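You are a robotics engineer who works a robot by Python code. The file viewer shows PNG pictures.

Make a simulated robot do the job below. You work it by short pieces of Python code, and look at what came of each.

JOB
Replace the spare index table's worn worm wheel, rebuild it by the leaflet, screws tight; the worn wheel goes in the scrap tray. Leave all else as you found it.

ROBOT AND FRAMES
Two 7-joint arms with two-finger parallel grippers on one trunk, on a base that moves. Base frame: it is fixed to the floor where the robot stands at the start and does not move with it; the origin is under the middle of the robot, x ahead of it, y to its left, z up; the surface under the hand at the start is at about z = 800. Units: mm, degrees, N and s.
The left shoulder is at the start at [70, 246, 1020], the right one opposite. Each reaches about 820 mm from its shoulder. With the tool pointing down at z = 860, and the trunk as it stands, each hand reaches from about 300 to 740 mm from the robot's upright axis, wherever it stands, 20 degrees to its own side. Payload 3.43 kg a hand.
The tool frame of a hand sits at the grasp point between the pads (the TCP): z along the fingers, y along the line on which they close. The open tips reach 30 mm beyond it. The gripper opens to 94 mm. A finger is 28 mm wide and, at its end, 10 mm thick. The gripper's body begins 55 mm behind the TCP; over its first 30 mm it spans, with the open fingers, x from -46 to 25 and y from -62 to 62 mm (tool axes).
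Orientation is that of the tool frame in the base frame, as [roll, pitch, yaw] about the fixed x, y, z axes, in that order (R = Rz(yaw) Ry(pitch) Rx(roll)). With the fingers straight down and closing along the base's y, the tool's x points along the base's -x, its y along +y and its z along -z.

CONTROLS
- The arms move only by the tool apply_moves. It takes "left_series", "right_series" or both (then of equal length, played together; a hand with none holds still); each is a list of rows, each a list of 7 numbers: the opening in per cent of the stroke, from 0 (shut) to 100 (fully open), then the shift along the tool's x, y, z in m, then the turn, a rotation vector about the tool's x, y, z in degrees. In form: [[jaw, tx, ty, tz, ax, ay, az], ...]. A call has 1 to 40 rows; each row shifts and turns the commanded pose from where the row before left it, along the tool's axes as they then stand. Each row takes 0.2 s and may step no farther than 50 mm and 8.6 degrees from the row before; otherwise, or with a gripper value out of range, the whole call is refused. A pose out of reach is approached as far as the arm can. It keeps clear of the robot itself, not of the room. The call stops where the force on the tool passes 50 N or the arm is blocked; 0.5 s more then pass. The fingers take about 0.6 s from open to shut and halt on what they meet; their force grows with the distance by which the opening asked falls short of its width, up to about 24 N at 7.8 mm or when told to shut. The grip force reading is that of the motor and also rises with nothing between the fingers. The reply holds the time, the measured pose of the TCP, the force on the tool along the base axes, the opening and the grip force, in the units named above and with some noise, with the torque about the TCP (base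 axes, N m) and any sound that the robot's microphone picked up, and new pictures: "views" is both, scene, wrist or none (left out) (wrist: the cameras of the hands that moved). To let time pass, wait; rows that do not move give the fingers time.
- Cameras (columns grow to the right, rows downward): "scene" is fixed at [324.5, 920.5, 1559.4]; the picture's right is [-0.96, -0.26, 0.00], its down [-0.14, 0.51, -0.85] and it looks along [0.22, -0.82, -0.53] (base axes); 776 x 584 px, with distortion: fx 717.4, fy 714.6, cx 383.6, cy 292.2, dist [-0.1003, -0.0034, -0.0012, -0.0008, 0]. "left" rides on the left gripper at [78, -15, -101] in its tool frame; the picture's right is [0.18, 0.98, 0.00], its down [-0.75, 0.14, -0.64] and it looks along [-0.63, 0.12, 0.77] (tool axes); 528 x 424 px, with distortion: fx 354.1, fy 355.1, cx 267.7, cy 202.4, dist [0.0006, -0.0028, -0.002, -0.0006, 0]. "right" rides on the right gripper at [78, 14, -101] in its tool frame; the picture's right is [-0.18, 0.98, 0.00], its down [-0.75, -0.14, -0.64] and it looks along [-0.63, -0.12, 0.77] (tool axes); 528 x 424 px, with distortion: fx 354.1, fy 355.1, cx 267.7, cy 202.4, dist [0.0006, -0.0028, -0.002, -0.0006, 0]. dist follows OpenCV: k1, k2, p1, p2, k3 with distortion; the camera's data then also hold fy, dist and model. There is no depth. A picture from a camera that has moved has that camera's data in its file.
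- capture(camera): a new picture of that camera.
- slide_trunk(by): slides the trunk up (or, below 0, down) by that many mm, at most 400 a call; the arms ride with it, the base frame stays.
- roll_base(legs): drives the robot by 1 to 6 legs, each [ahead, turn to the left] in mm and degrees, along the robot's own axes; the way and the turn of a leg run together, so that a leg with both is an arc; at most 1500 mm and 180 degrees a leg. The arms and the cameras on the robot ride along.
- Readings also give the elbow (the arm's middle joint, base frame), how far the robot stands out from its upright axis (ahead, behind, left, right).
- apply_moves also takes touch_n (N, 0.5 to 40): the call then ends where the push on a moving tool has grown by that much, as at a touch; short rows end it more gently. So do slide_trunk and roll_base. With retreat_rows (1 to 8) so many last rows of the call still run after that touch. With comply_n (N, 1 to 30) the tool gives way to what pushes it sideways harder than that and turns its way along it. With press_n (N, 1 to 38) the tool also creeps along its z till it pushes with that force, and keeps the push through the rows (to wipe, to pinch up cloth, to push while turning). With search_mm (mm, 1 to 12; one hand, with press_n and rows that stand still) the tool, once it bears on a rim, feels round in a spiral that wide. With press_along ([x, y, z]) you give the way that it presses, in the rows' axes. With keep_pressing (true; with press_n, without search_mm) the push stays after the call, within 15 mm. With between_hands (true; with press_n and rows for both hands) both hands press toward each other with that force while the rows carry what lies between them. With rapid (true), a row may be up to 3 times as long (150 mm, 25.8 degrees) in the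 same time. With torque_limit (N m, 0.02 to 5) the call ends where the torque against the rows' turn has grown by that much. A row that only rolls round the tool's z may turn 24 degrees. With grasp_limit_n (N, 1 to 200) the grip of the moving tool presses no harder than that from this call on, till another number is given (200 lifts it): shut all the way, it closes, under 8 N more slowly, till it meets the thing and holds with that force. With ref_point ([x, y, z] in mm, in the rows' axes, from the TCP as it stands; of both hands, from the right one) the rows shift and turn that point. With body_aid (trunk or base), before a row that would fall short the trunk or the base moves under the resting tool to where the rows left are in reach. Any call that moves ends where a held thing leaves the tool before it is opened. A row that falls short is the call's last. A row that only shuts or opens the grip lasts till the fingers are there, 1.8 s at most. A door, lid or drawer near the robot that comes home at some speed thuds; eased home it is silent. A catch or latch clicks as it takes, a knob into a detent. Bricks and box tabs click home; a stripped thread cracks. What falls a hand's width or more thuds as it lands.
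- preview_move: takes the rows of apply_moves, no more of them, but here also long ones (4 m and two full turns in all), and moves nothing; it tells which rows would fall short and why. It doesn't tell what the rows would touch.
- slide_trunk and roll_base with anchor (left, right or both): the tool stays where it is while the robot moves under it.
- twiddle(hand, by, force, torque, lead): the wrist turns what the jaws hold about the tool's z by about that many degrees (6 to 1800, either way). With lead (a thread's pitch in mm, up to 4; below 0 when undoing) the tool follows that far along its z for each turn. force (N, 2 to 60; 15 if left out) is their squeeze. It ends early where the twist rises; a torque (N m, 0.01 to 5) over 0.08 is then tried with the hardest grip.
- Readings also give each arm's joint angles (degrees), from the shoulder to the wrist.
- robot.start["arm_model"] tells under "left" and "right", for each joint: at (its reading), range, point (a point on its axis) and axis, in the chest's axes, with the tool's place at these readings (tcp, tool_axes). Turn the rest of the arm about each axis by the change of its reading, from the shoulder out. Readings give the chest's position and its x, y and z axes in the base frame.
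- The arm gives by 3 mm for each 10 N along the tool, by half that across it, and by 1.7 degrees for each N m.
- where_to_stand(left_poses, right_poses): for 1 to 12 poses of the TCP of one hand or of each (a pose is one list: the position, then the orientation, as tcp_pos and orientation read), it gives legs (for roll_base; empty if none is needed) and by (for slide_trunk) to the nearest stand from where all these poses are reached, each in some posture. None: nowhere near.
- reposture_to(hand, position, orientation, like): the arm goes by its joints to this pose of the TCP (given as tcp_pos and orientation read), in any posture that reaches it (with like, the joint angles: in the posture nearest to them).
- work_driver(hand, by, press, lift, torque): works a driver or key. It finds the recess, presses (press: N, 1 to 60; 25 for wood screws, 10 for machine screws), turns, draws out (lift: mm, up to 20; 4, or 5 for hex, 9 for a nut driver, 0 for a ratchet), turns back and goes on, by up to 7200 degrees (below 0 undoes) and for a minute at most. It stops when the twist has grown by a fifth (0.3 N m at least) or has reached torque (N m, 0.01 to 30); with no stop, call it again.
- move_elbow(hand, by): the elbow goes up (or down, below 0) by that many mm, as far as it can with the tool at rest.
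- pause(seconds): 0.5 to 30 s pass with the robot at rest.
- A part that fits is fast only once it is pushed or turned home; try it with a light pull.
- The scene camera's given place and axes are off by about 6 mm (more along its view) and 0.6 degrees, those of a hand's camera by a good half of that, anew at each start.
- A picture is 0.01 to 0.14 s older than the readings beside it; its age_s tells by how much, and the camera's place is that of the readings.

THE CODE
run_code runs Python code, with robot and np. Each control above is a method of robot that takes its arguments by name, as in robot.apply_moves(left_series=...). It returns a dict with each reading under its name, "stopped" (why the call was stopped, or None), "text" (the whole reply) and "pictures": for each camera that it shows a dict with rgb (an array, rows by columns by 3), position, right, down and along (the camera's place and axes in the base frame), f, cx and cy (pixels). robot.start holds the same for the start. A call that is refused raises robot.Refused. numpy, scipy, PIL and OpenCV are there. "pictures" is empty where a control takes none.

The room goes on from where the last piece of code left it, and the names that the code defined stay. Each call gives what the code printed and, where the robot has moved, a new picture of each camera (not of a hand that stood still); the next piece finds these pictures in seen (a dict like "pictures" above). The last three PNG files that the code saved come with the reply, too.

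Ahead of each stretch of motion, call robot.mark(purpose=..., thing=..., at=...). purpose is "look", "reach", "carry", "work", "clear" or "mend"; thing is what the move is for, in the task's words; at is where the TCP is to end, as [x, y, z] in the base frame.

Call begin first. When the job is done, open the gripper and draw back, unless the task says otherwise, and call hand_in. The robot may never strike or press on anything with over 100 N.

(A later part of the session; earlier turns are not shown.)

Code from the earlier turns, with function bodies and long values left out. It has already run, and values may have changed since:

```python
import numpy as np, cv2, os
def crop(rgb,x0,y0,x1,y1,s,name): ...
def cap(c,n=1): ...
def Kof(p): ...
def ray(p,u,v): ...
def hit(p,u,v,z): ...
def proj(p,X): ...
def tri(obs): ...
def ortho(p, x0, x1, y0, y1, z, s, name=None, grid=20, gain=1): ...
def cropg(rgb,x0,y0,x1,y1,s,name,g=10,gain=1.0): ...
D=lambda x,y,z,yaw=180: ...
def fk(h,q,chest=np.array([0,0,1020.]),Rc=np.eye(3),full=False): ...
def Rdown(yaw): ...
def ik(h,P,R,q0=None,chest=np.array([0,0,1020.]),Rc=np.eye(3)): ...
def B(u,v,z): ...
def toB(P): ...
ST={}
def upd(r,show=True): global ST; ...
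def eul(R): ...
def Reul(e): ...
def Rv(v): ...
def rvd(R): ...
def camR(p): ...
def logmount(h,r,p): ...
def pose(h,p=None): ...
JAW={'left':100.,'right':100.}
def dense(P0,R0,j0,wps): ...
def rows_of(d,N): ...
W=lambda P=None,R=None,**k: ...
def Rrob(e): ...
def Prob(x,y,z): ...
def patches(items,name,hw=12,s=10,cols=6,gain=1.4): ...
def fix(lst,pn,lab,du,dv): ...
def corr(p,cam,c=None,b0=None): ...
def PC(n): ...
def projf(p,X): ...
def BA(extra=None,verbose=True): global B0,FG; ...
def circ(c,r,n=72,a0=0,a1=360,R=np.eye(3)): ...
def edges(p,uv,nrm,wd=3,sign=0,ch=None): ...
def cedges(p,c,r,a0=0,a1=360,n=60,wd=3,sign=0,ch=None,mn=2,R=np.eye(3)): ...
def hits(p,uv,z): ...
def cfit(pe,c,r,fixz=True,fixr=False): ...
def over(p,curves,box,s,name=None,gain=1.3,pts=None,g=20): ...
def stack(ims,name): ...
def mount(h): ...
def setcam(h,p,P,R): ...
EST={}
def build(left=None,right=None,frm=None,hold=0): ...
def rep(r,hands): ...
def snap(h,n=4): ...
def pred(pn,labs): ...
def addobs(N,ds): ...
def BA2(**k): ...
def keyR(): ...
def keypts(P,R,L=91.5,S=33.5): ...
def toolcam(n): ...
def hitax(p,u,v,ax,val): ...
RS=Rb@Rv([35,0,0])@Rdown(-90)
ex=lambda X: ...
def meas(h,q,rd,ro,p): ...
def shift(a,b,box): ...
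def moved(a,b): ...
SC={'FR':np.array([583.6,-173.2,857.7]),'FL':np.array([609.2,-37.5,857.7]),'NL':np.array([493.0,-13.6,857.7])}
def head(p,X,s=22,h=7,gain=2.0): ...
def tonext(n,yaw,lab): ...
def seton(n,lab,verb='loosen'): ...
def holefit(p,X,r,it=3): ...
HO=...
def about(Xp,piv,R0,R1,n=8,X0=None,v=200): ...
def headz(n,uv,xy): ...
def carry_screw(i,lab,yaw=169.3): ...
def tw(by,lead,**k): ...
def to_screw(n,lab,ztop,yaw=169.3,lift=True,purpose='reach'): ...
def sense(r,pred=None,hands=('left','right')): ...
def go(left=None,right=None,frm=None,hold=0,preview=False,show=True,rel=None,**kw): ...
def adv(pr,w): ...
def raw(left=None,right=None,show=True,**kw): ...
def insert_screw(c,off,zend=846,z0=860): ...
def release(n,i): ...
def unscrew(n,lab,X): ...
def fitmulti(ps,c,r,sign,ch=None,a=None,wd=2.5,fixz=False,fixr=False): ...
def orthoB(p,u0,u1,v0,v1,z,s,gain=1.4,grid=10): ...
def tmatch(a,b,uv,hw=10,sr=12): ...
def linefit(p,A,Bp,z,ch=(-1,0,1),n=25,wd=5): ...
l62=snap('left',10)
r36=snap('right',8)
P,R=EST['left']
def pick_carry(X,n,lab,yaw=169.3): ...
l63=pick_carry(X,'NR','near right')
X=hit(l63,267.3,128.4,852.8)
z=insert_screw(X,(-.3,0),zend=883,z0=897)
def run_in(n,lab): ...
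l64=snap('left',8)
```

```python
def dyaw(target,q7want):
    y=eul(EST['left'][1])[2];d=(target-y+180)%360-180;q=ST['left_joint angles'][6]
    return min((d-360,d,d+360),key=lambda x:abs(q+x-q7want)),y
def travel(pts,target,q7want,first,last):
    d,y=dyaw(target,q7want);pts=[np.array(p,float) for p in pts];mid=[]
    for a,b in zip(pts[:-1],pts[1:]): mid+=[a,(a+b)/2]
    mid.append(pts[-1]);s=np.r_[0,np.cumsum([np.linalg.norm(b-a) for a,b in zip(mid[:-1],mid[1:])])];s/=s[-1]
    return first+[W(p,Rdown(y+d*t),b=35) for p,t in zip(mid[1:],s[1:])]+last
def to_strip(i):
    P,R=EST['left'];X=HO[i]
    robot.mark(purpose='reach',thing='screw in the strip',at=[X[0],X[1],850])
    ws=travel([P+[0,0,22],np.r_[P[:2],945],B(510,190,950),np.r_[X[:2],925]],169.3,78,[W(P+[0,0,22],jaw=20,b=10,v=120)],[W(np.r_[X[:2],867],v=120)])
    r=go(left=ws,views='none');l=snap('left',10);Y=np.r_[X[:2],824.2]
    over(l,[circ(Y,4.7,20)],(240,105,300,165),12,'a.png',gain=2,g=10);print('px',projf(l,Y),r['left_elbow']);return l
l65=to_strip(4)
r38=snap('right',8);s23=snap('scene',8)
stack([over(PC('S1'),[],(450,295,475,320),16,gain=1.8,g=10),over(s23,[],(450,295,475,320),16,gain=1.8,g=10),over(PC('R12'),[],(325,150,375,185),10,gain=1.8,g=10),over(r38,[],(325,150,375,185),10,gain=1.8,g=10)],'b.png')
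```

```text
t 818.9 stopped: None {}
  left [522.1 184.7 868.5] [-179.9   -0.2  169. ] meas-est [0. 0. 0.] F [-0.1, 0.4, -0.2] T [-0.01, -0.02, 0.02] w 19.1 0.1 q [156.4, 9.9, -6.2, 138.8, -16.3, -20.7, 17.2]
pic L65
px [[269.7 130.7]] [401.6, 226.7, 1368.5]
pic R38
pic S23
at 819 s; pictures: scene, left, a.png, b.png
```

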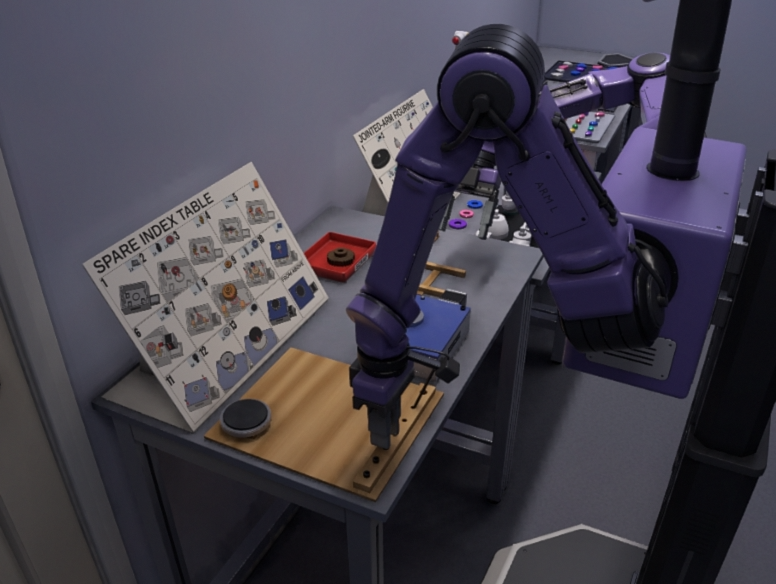

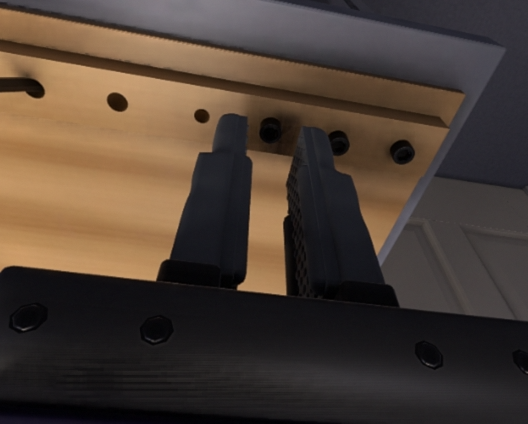

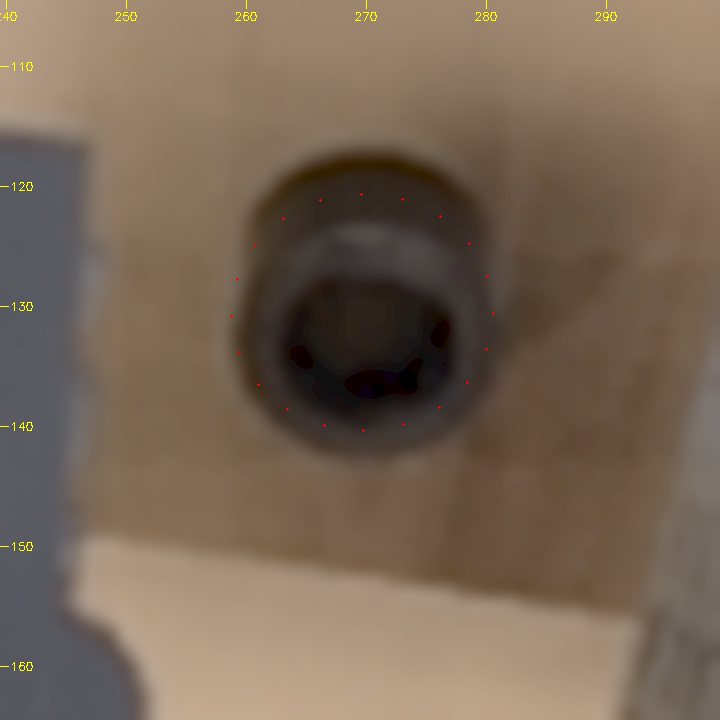

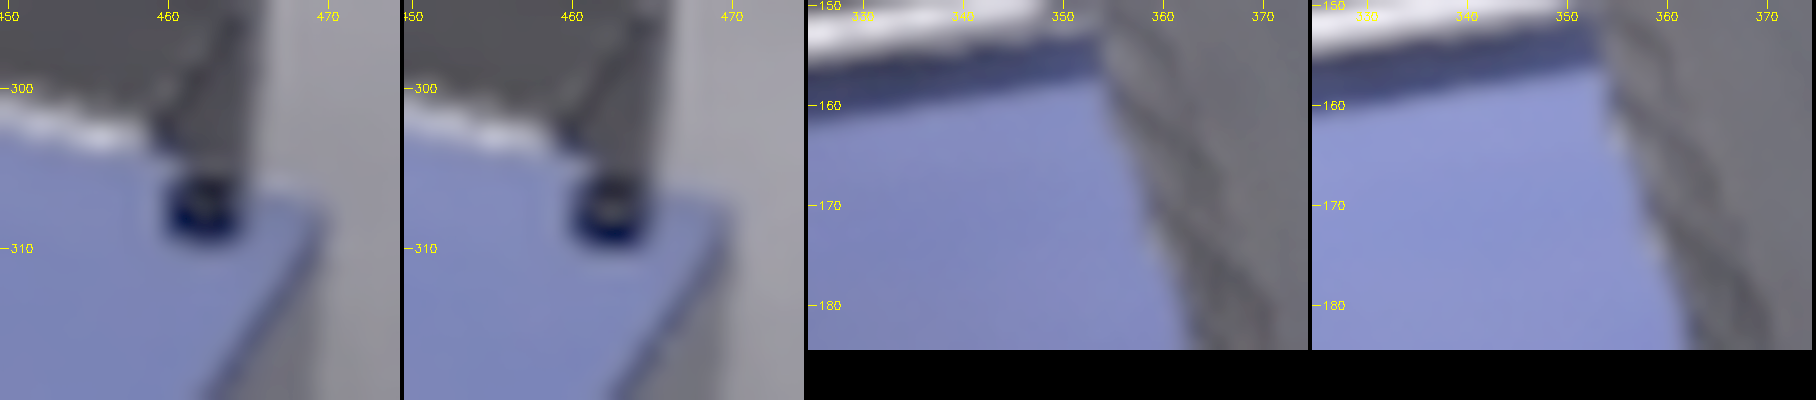

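```python
X=hit(l65,270.0,133.0,824.2);print(X)
l66=pick_carry(X,'FL','far left')
```

```text
[521.6 185.6 824.2]
t 820.1 stopped: None {}
  left [521.9 185.7 850.6] [179.9   0.1 169.4] meas-est [0.2 0.  0.2] F [0.5, -0.2, 0.0] T [-0.02, 0.02, 0.02] w 19.1 0.1 q [152.2, 9.0, -6.3, 138.1, -17.5, -16.2, 16.7]
t 820.9 stopped: None {}
  left [522.  185.6 850.7] [179.9   0.1 169.4] meas-est [ 0.1 -0.   0.1] F [-0.1, -0.1, -1.0] T [0.03, 0.02, 0.02] w 8.6 24.0 q [152.2, 9.0, -6.3, 138.1, -17.4, -16.2, 16.7]
t 824.0 stopped: None {}
  left [611.2 -38.6 905.4] [179.9   0.1 169. ] meas-est [-0.  -0.1 -0. ] F [-0.8, -0.5, -0.3] T [-0.01, 0.02, 0.03] w 8.6 24.0 q [144.2, -9.5, 20.0, 103.8, 5.1, -46.2, 40.1]
pic L66
px [[270.7 121.5]]
at 824 s; pictures: scene, left, a.png
```

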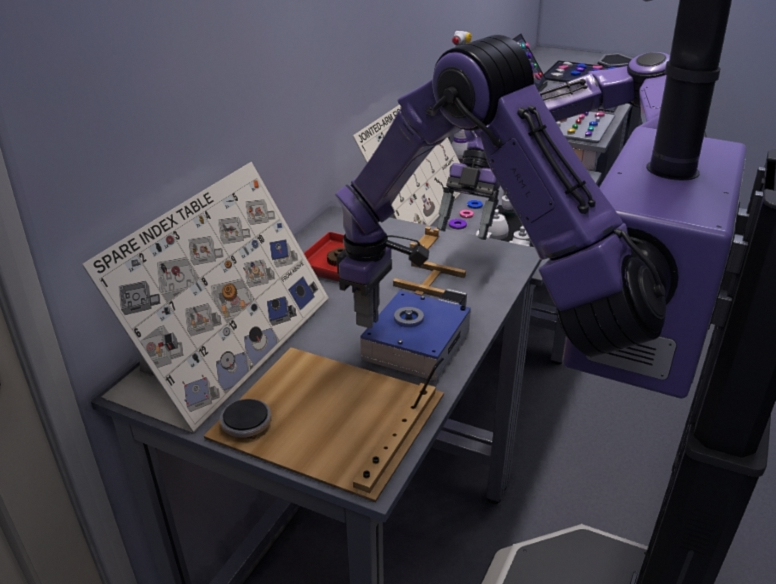

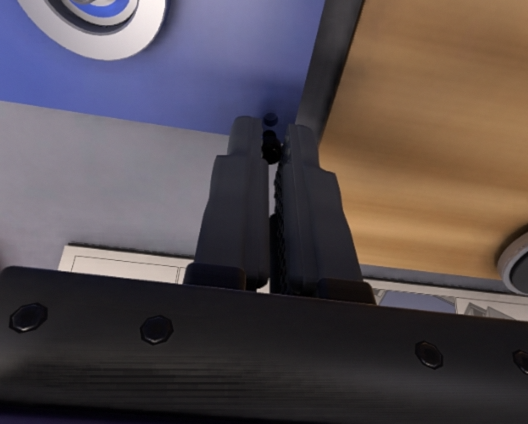

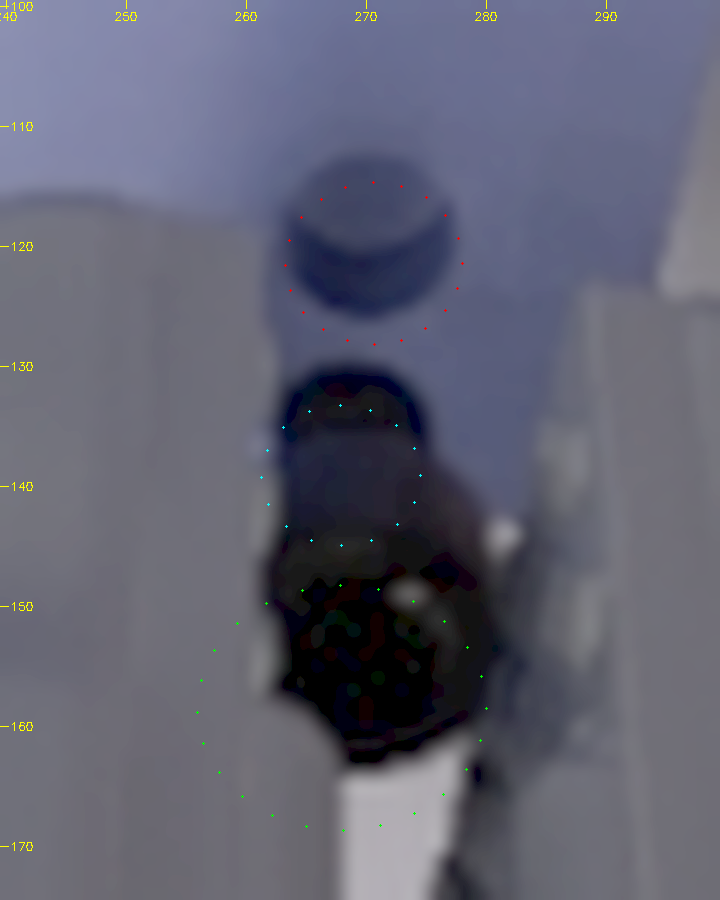

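```python
X=hit(l66,270.2,119.0,852.8);print(X)
z=insert_screw(X,(1.2,.2),zend=883,z0=897)
if z<890.5:
    r=raw(left=[[16,0,0,0,0,0,0],[16,.0012,.0002,.0006,0,0,0]],views='none')
    r=run_in('FL','far left')
l67=snap('left',8)
over(l67,[],(230,110,310,190),9,'a.png',gain=2,g=10);
```

```text
[608.6 -37.4 852.8]
t 825.8 stopped: stopped in row 7 (left hand): the force on the tool changed by as much as was asked; the commanded pose now lies on the row's line, as far along as the tool got {'stopped in row 7 (left hand)': "the force on the tool changed by as much as was asked; the commanded pose now lies on the row's line, as far along as the tool got"}
  left [610.3 -37.4 888.2] [-180.    -0.3  169. ] meas-est [0. 0. 0.] F [0.1, 0.2, 1.3] T [0.02, -0.01, -0.01] w 8.3 24.4 q [141.8, -10.0, 19.4, 103.5, 4.5, -44.0, 39.3]
t 826.6 stopped: None {}
  left [608.9 -36.4 887.6] [180.   -0.4 168.9] meas-est [-0.2  0.4 -0. ] F [0.4, 0.5, -0.2] T [0.0, 0.02, -0.02] w 15.5 0.1 q [141.9, -10.0, 19.4, 103.9, 4.4, -43.9, 39.3]
t 891.4 stopped: None {'fingers rolled': 1330.0, 'strokes': 8}
  left [608.7 -36.8 883.7] [179.9   0.6 -82.1] meas-est [0. 0. 0.] F [0.2, 0.6, 1.3] T [0.02, 0.0, -0.02] w 15.8 0.0 q [121.2, 20.9, 47.0, 103.6, -45.7, -67.2, -168.2]
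t 952.9 stopped: it turns too hard, or the strokes slip, at about 0.20 N m {'fingers rolled': 741.0, 'strokes': 7}
  left [609.  -37.9 885.9] [-179.6    0.1   79. ] meas-est [0. 0. 0.] F [-0.1, 0.6, 0.5] T [0.01, -0.01, 0.0] w 15.9 0.1 q [138.5, -2.7, 24.4, 103.6, -10.1, -45.7, -39.3]
total 2071.0
pic L67
at 953 s; pictures: scene, left, a.png
```

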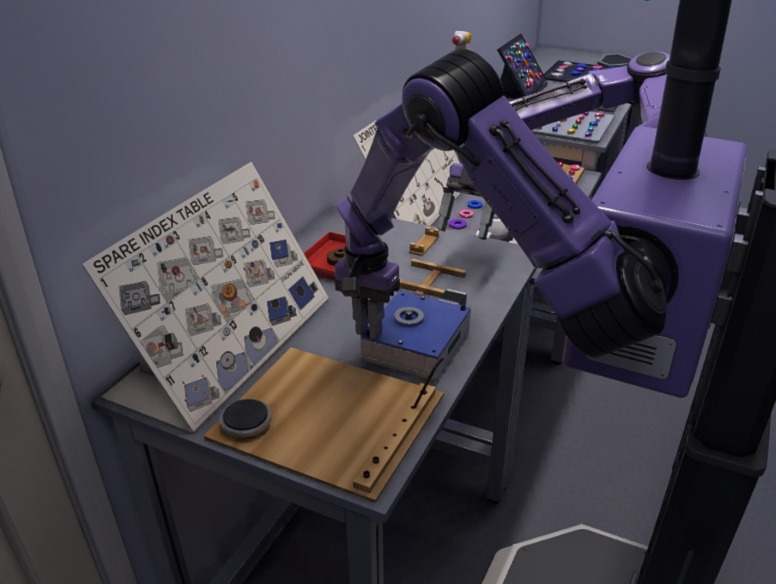

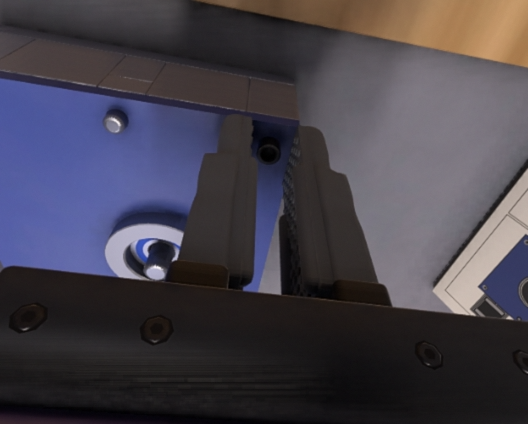

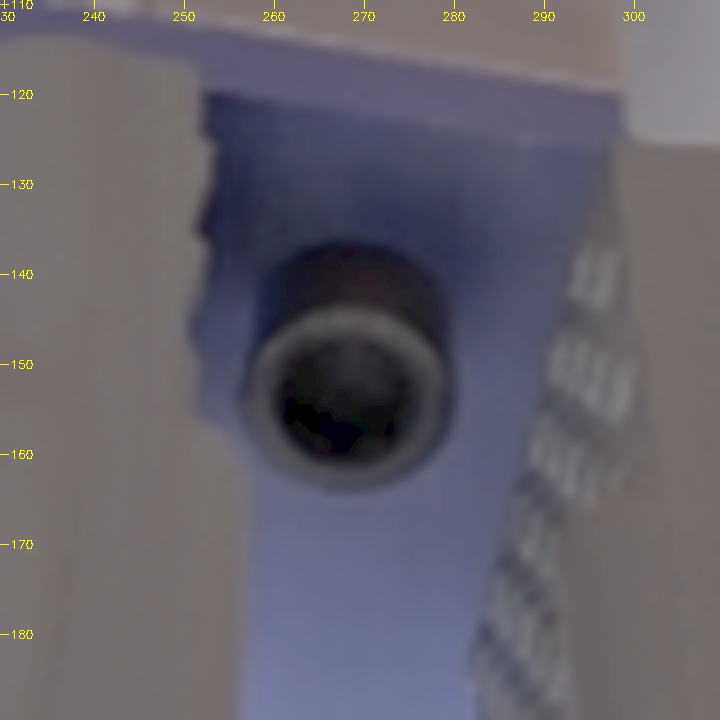

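```python
def run_in(n,lab,total=1530):
    P=EST['left'][0];SC[n]=np.r_[P[:2],857.7]
    robot.mark(purpose='work',thing='%s screw: run it in'%lab,at=[P[0],P[1],P[2]-4]);tot=0
    for k in range(3):
        r=tw(total-tot,1.0,force=15);tot+=r['fingers rolled']
        if r['stopped'] or tot>total-40: break
    print('total',tot);return r
l68=to_strip(5)
```

```text
t 956.7 stopped: None {}
  left [525.4 215.5 867.1] [179.9  -0.1 169.3] meas-est [-0.1  0.   0. ] F [-0.4, -0.3, -0.2] T [-0.01, -0.02, 0.01] w 19.1 0.1 q [155.4, 6.1, -13.3, 138.2, 4.7, -19.2, -8.3]
pic L68
px [[266.8 136.7]] [402.6, 210.3, 1368.0]
at 957 s; pictures: scene, left, a.png
```

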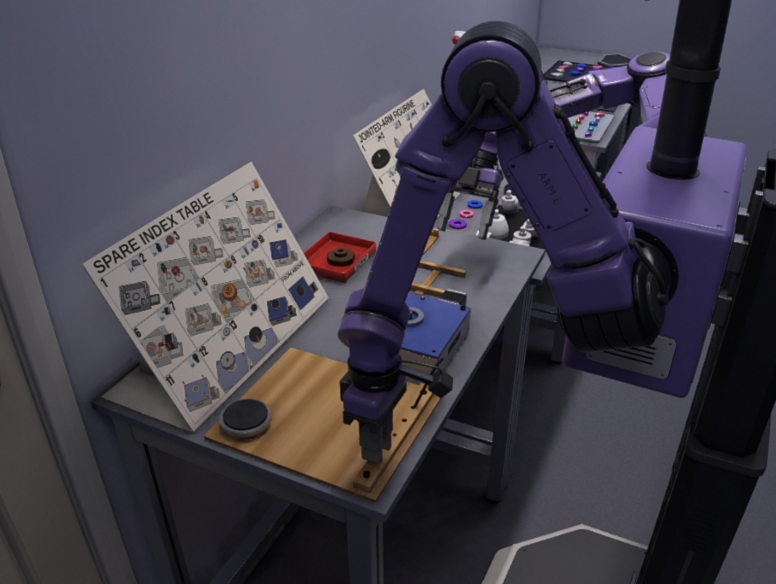

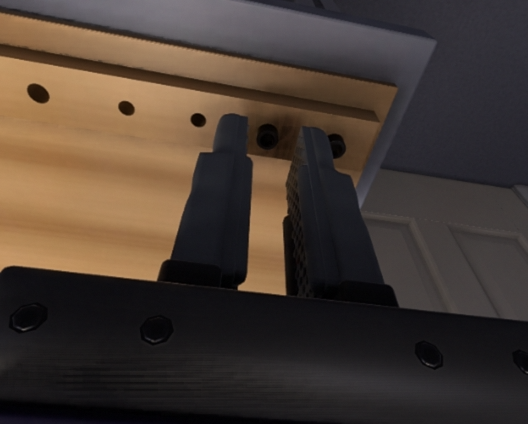

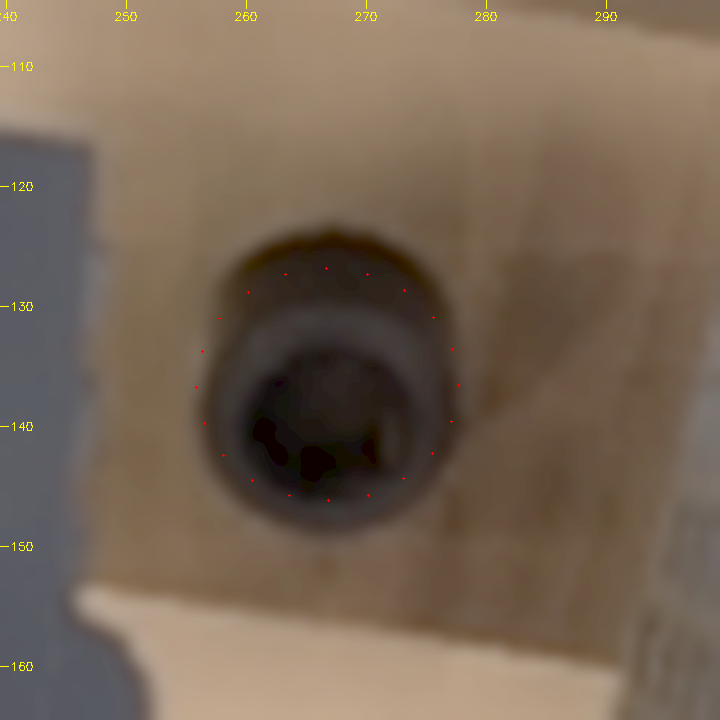

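```python
X=hit(l68,266.7,139.4,825.0);print(X)
l69=pick_carry(X,'FR','far right')
```

```text
[526.9 215.1 825. ]
t 957.6 stopped: None {}
  left [527.5 215.1 850.3] [179.9  -0.1 169.3] meas-est [ 0.4  0.  -0. ] F [0.2, -0.7, 0.4] T [0.04, -0.01, 0.0] w 19.1 0.0 q [151.4, 6.9, -12.7, 136.9, 3.9, -16.0, -9.1]
t 958.4 stopped: None {}
  left [527.4 215.4 850.3] [-179.9    0.   169.2] meas-est [-0.1  0.3 -0. ] F [0.1, -0.7, -0.9] T [0.02, 0.01, 0.0] w 8.3 24.3 q [151.6, 7.7, -13.1, 137.0, 3.6, -15.7, -9.6]
t 962.1 stopped: None {}
  left [ 583.3 -171.9  905. ] [-180.    -0.1  169.3] meas-est [0.  0.  0.1] F [-0.4, -0.1, 0.6] T [0.04, 0.01, -0.01] w 8.3 24.4 q [131.3, -13.7, 37.8, 85.0, -9.7, -59.5, 69.5]
pic L69
px [[265.8 125.2]]
at 962 s; pictures: scene, left, a.png
```

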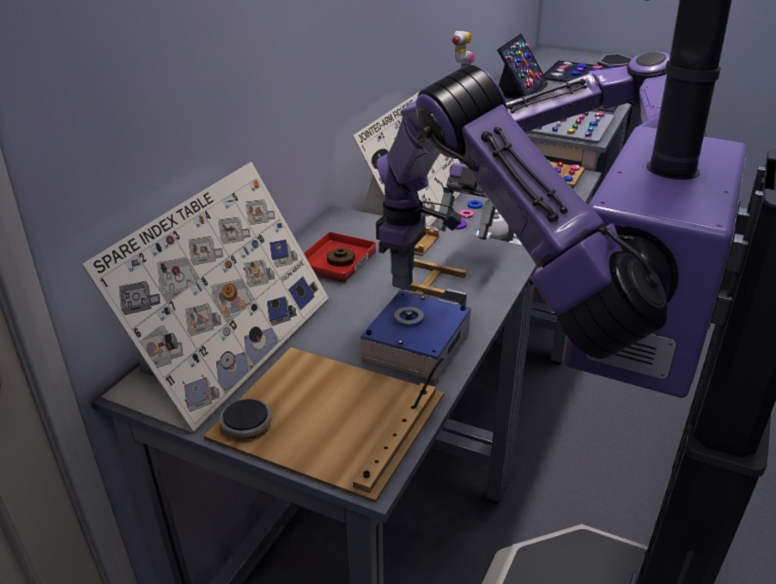

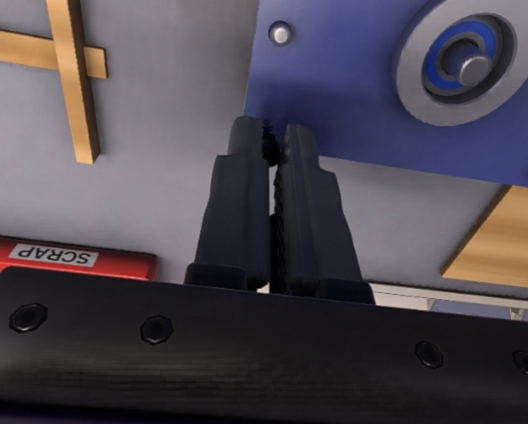

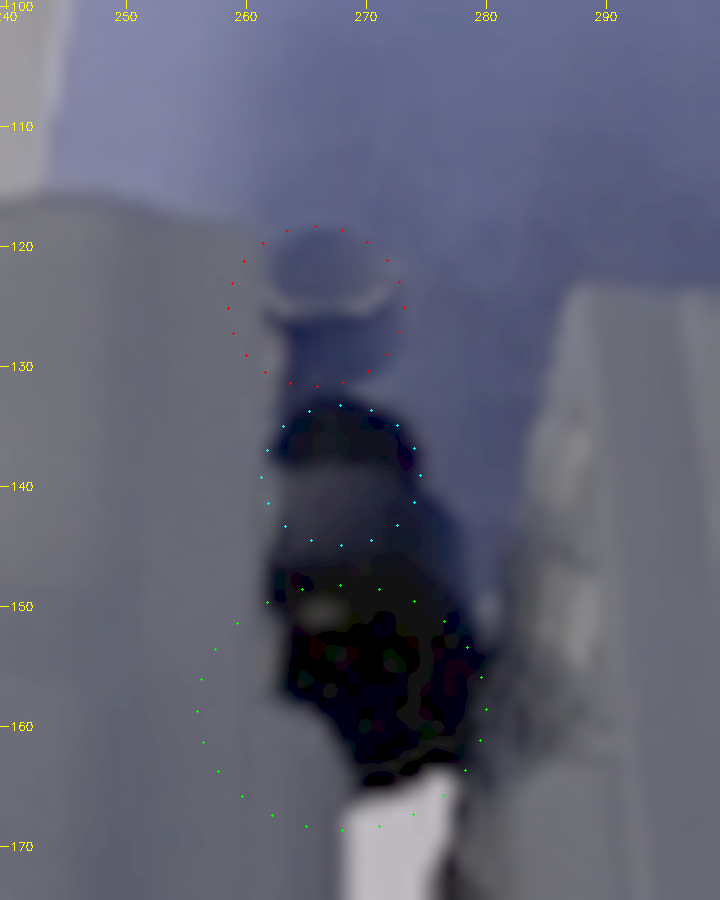

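```python
X=hit(l69,266.2,125.1,852.8);print(X)
robot.mark(purpose='carry',thing='screw into the far right hole of the cover',at=[X[0],X[1],887])
z=insert_screw(X,(.3,0),zend=883,z0=897);print(z)
l=snap('left',6)
cropg(l['rgb'],200,90,340,220,6,'a.png',10,1.8)
```

```text
[ 583.3 -172.7  852.8]
t 964.0 stopped: stopped in row 7 (left hand): the force on the tool changed by as much as was asked; the commanded pose now lies on the row's line, as far along as the tool got {'stopped in row 7 (left hand)': "the force on the tool changed by as much as was asked; the commanded pose now lies on the row's line, as far along as the tool got"}
  left [ 583.7 -172.8  888.2] [180.   -0.1 169.2] meas-est [0. 0. 0.] F [0.7, 0.7, 0.6] T [-0.01, 0.01, -0.02] w 8.3 23.6 q [128.2, -13.5, 38.2, 84.3, -13.4, -58.4, 71.1]
888.2231406176248
pic L70
at 964 s; pictures: scene, left, a.png
```

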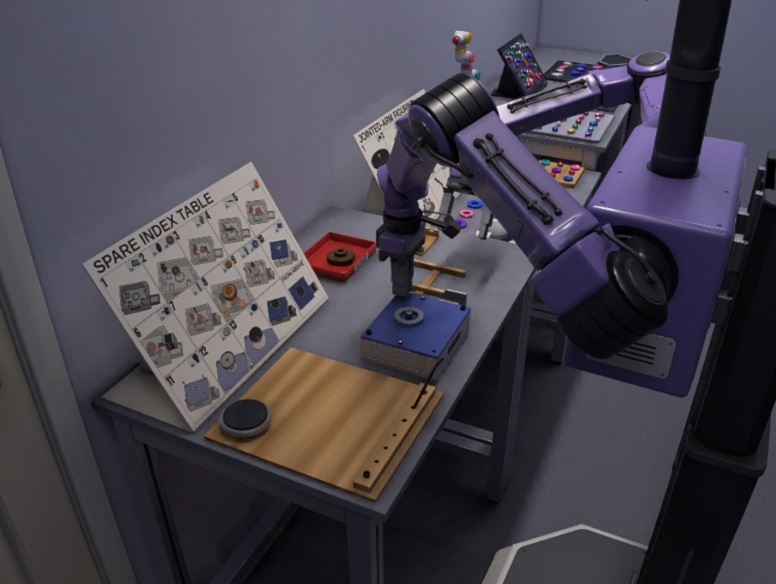

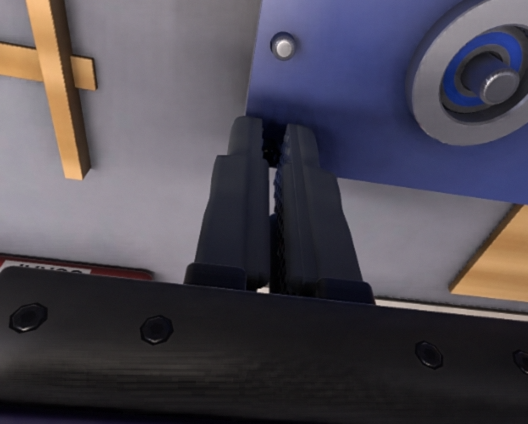

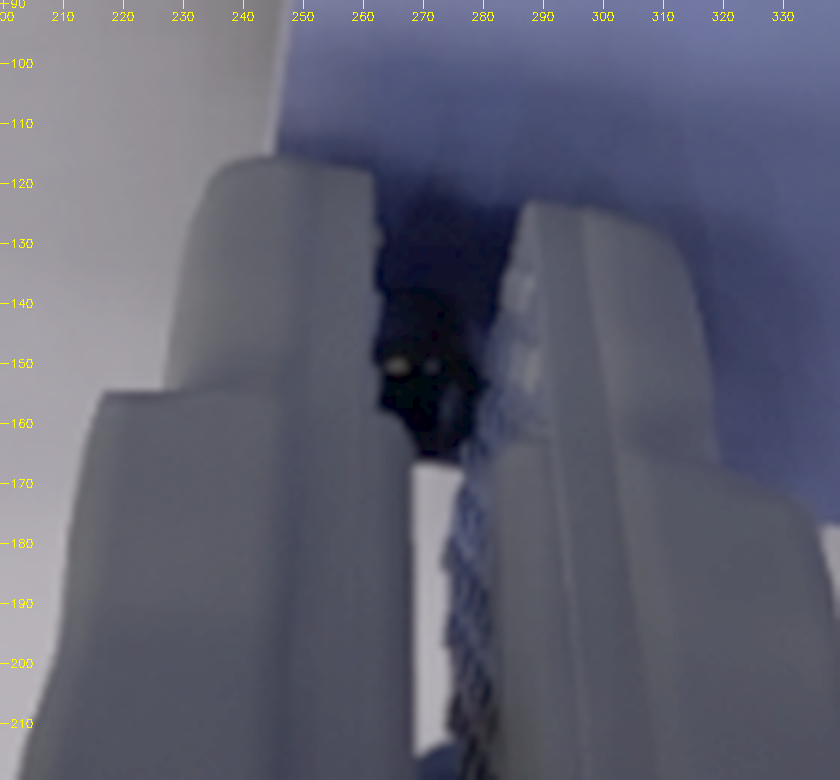

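```python
r=run_in('FR','far right')
print(r['text'])
```

```text
t 1027.2 stopped: None {'fingers rolled': 1161.0, 'strokes': 7}
  left [ 583.1 -172.   885.1] [-179.9   -0.3  -91.4] meas-est [0. 0. 0.] F [0.2, 0.5, 0.5] T [-0.01, 0.04, 0.03] w 15.8 0.1 q [107.7, 3.9, 62.9, 85.0, -46.1, -79.0, -164.5]
t 1071.3 stopped: None {'fingers rolled': 369.0, 'strokes': 6}
  left [ 582.3 -173.   883. ] [-179.8   -0.    19. ] meas-est [0. 0. 0.] F [0.5, 0.1, 0.5] T [-0.02, 0.03, -0.02] w 15.9 0.1 q [113.3, -0.5, 55.4, 84.3, -39.4, -72.2, -59.5]
total 1530.0
time_s: 1071.3
left_tcp_pos: [582.4, -173.1, 882.4]
left_orientation: [-179.8, -0.1, 19.0]
left_ft_force: [0.5, 0.1, 0.5]
left_mean force: [-0.2, -0.03, 0.17]
left_torque: [-0.02, 0.03, -0.02]
left_grip_width: 15.9
left_grip_force: 0.1
left_joint angles: [113.3, -0.5, 55.4, 84.3, -39.4, -72.2, -59.5]
left_elbow: [511.7, 119.5, 1221.5]
right_tcp_pos: [501.4, -354.2, 929.6]
right_orientation: [-179.9, 35.0, -101.3]
right_ft_force: [-0.4, -0.7, -0.4]
right_mean force: [0.05, -0.18, -0.04]
right_torque: [-0.02, -0.02, -0.01]
right_grip_width: 74.7
right_grip_force: 0.0
right_joint angles: [139.2, 72.8, 29.1, 116.7, -31.4, -65.9, -52.6]
right_elbow: [175.3, -565.3, 1182.8]
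trunk travel left (down, up): [-702.0, 138.0]
robot x, y, heading: [130.8, -24.5, -11.8]
stands out: [556.0, 272.0, 312.0, 594.0]
chest position: [131.9, -24.4, 1124.0]
chest axes: [[0.9781, -0.2082, -0.0001], [0.2082, 0.9781, 0.0002], [0.0, -0.0002, 1.0]]
fingers rolled: 369.0
strokes: 6
at 1071 s; pictures: scene, left
```

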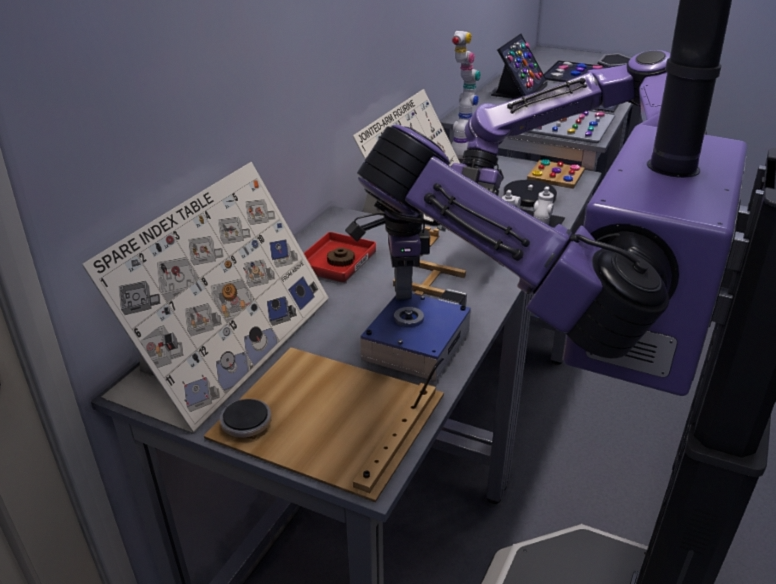

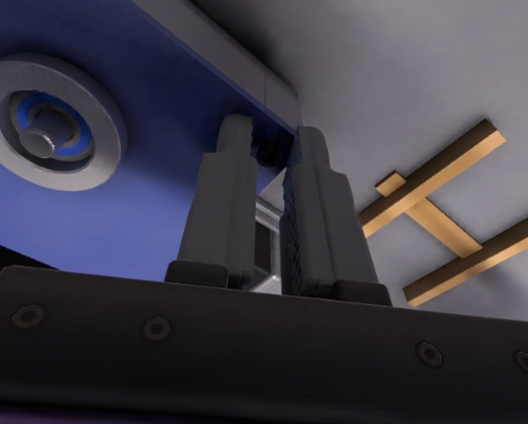

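```python
print(JAW)
l=snap('left',6);P,R=EST['left']
over(l,[circ(SC['FR'],4.7,20)],(235,120,305,190),10,'b.png',gain=2.2,g=10)
l=to_strip(6)
```

```text
{'left': 16.914893617021278, 'right': 80.0}
pic L71
t 1076.6 stopped: None {}
  left [531.6 245.6 868. ] [180.   -0.2 169.3] meas-est [-0.   0.1  0.1] F [0.7, -0.8, 0.2] T [-0.02, 0.0, -0.02] w 18.9 0.0 q [156.2, 12.4, -18.1, 136.2, -6.6, -20.7, -3.7]
pic L72
px [[265.4 134.8]] [402.5, 244.6, 1369.1]
at 1077 s; pictures: scene, left, b.png, a.png
```

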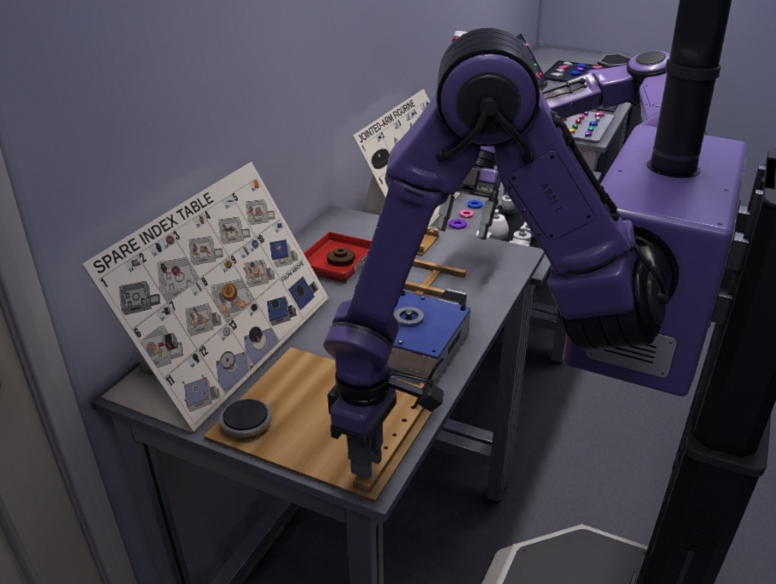

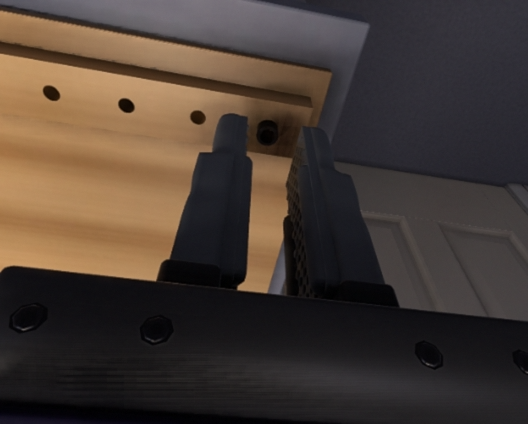

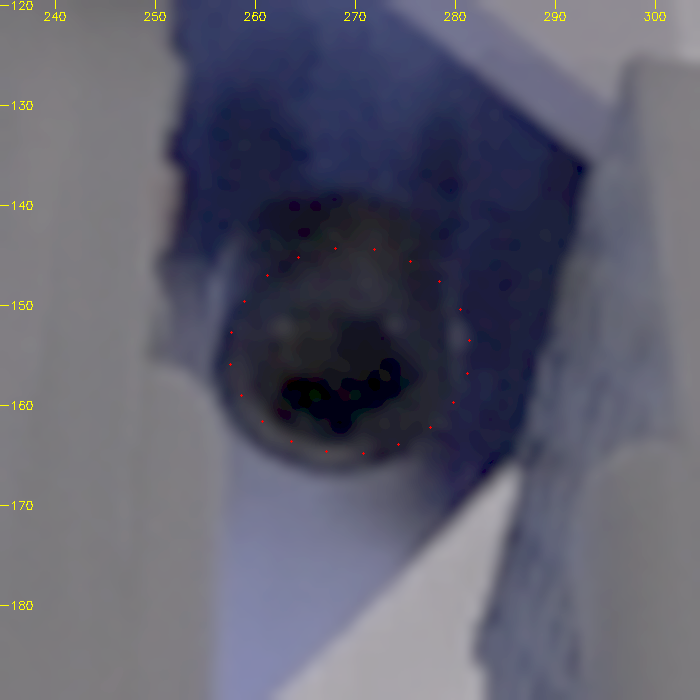

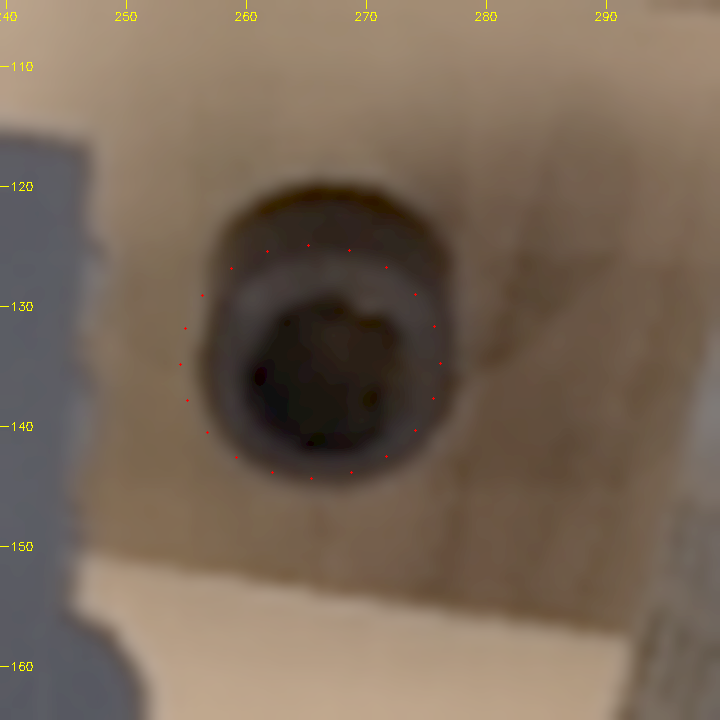

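```python
X=hit(l,266.8,135.6,825.0);print(X)
l=pick_carry(X,'NL','near left')
```

```text
[531.7 245.1 825. ]
t 1077.7 stopped: None {}
  left [531.7 244.2 850.1] [-180.    -0.1  169.3] meas-est [-0.  -0.6 -0.1] F [-0.6, 0.9, 0.2] T [-0.01, 0.03, 0.0] w 18.9 0.1 q [152.1, 13.0, -17.2, 135.3, -7.5, -17.0, -4.3]
t 1078.7 stopped: None {}
  left [531.8 244.  850. ] [180.   -0.1 169.3] meas-est [ 0.2 -0.3 -0.2] F [0.2, -0.1, 0.1] T [-0.02, 0.01, -0.01] w 8.9 24.7 q [152.0, 13.0, -17.2, 135.2, -7.5, -17.0, -4.3]
t 1081.8 stopped: None {}
  left [493.2 -15.3 905.5] [180.   -0.2 169.2] meas-est [-0.   0.1  0.1] F [-1.1, 0.3, -0.5] T [0.0, 0.01, 0.0] w 8.9 24.0 q [159.3, -10.9, 28.1, 128.5, 7.3, -32.9, 40.6]
pic L73
px [[266.6 125.6]]
at 1082 s; pictures: scene, left, a.png
```

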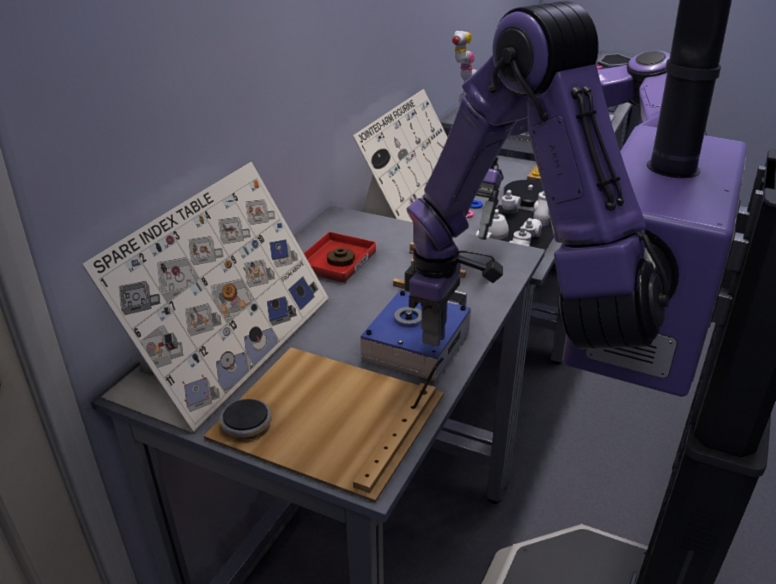

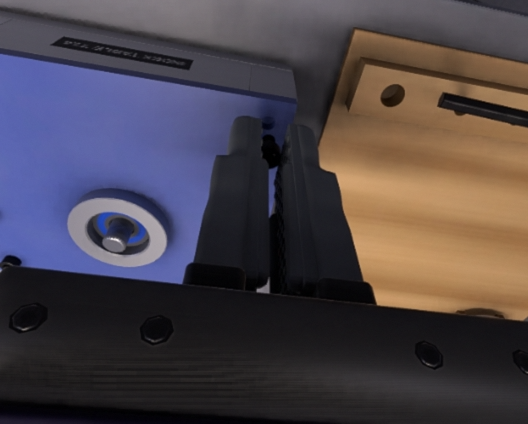

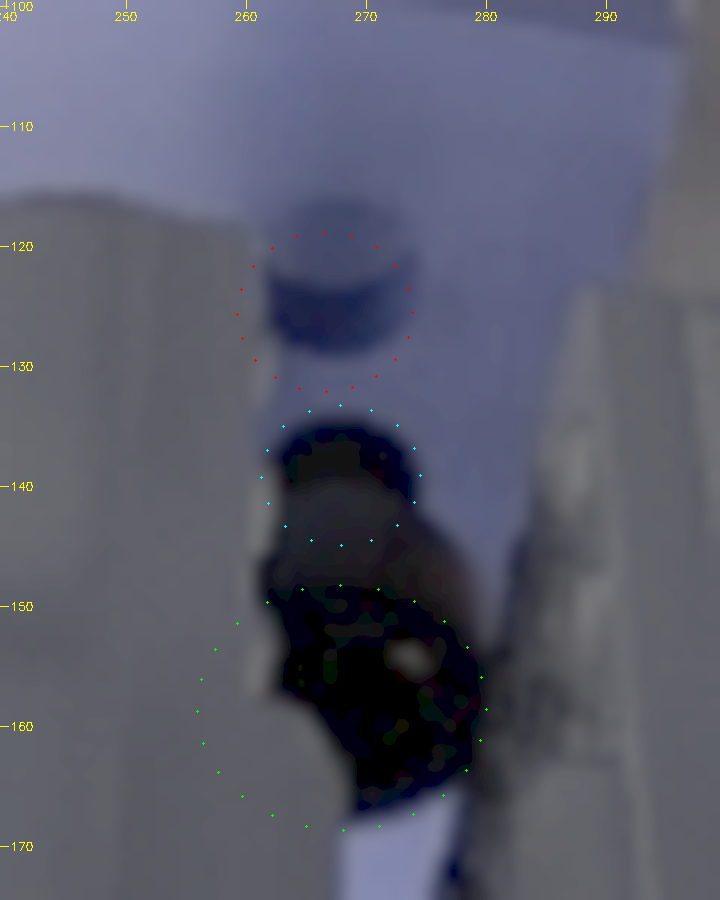

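```python
X=hit(l,267.3,122.6,852.8);print(X)
robot.mark(purpose='carry',thing='screw into the near left hole of the cover',at=[X[0],X[1],887])
z=insert_screw(X,(-.3,0),zend=883,z0=897);print(z)
l=snap('left',6)
cropg(l['rgb'],220,100,320,190,8,'a.png',10,2.0)
```

```text
[492.2 -15.5 852.8]
t 1083.8 stopped: stopped in row 7 (left hand): the force on the tool changed by as much as was asked; the commanded pose now lies on the row's line, as far along as the tool got {'stopped in row 7 (left hand)': "the force on the tool changed by as much as was asked; the commanded pose now lies on the row's line, as far along as the tool got"}
  left [493.5 -15.7 887.7] [180.   -0.2 169.3] meas-est [0. 0. 0.] F [-0.2, 0.5, 0.5] T [0.0, 0.0, 0.02] w 8.9 24.0 q [156.3, -12.5, 27.4, 128.1, 6.5, -29.5, 39.6]
887.6896785126055
pic L74
at 1084 s; pictures: scene, left, a.png
```

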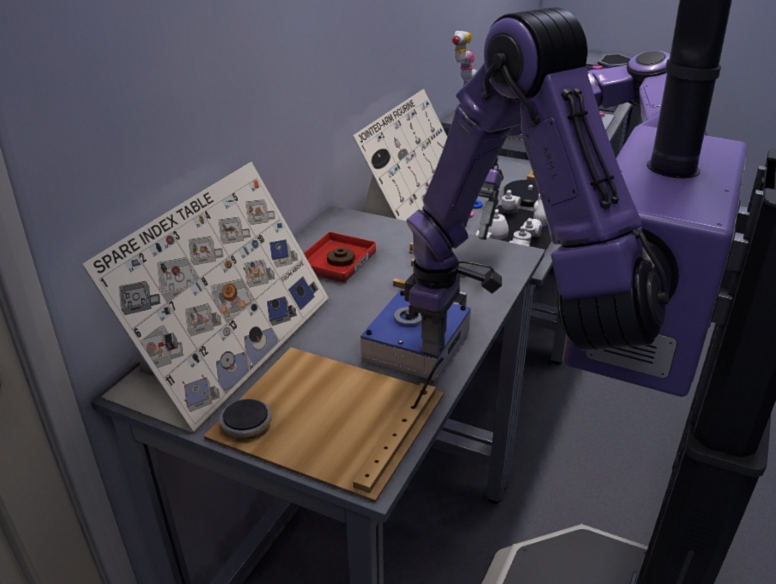

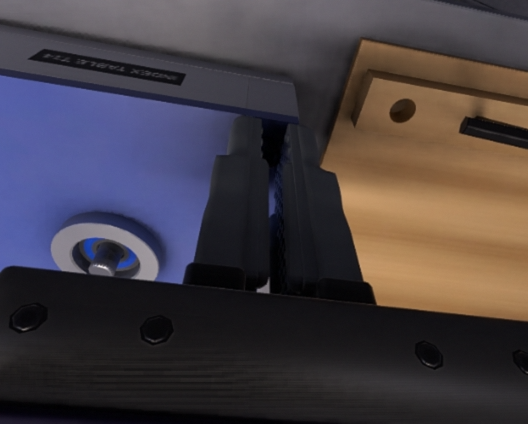

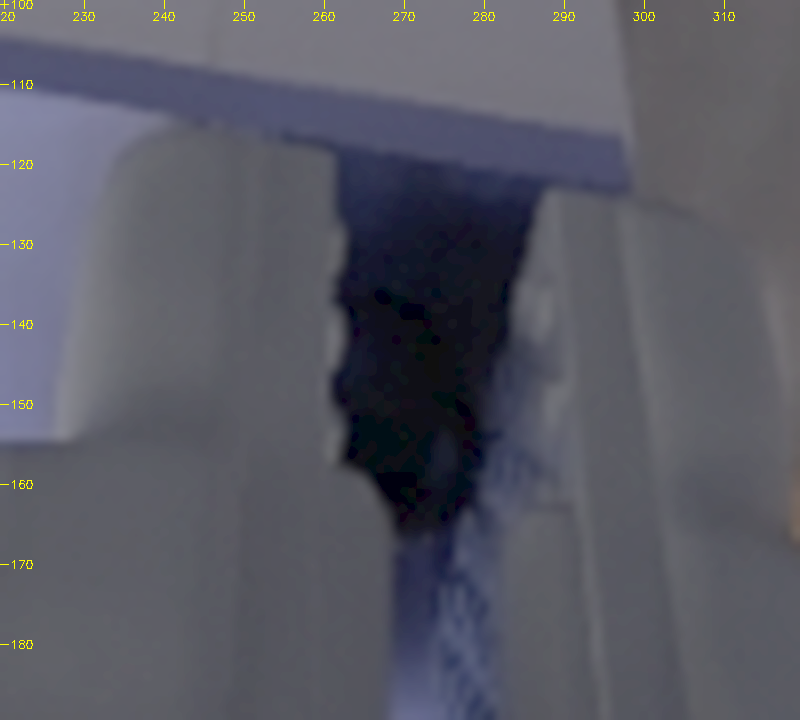

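```python
r=run_in('NL','near left')
l=snap('left',6);P,R=EST['left']
over(l,[circ(SC['NL'],4.7,20)],(235,120,305,190),10,'b.png',gain=2.2,g=10)
```

```text
t 1143.7 stopped: None {'fingers rolled': 1170.0, 'strokes': 7}
  left [492.5 -15.  885.5] [ 179.7   -0.  -101.5] meas-est [0. 0. 0.] F [-0.6, -0.7, 0.7] T [-0.03, -0.01, -0.01] w 16.8 0.1 q [127.8, 25.1, 47.7, 128.1, -56.4, -61.4, -168.9]
t 1174.9 stopped: None {'fingers rolled': 360.0, 'strokes': 4}
  left [492.5 -15.5 884.8] [-179.5   -0.1   78.6] meas-est [0. 0. 0.] F [-1.0, -0.4, 0.3] T [0.03, 0.02, -0.01] w 15.7 0.0 q [153.2, -8.1, 28.7, 127.9, -5.8, -30.1, -40.4]
total 1530.0
pic L75
at 1175 s; pictures: scene, left, b.png
```

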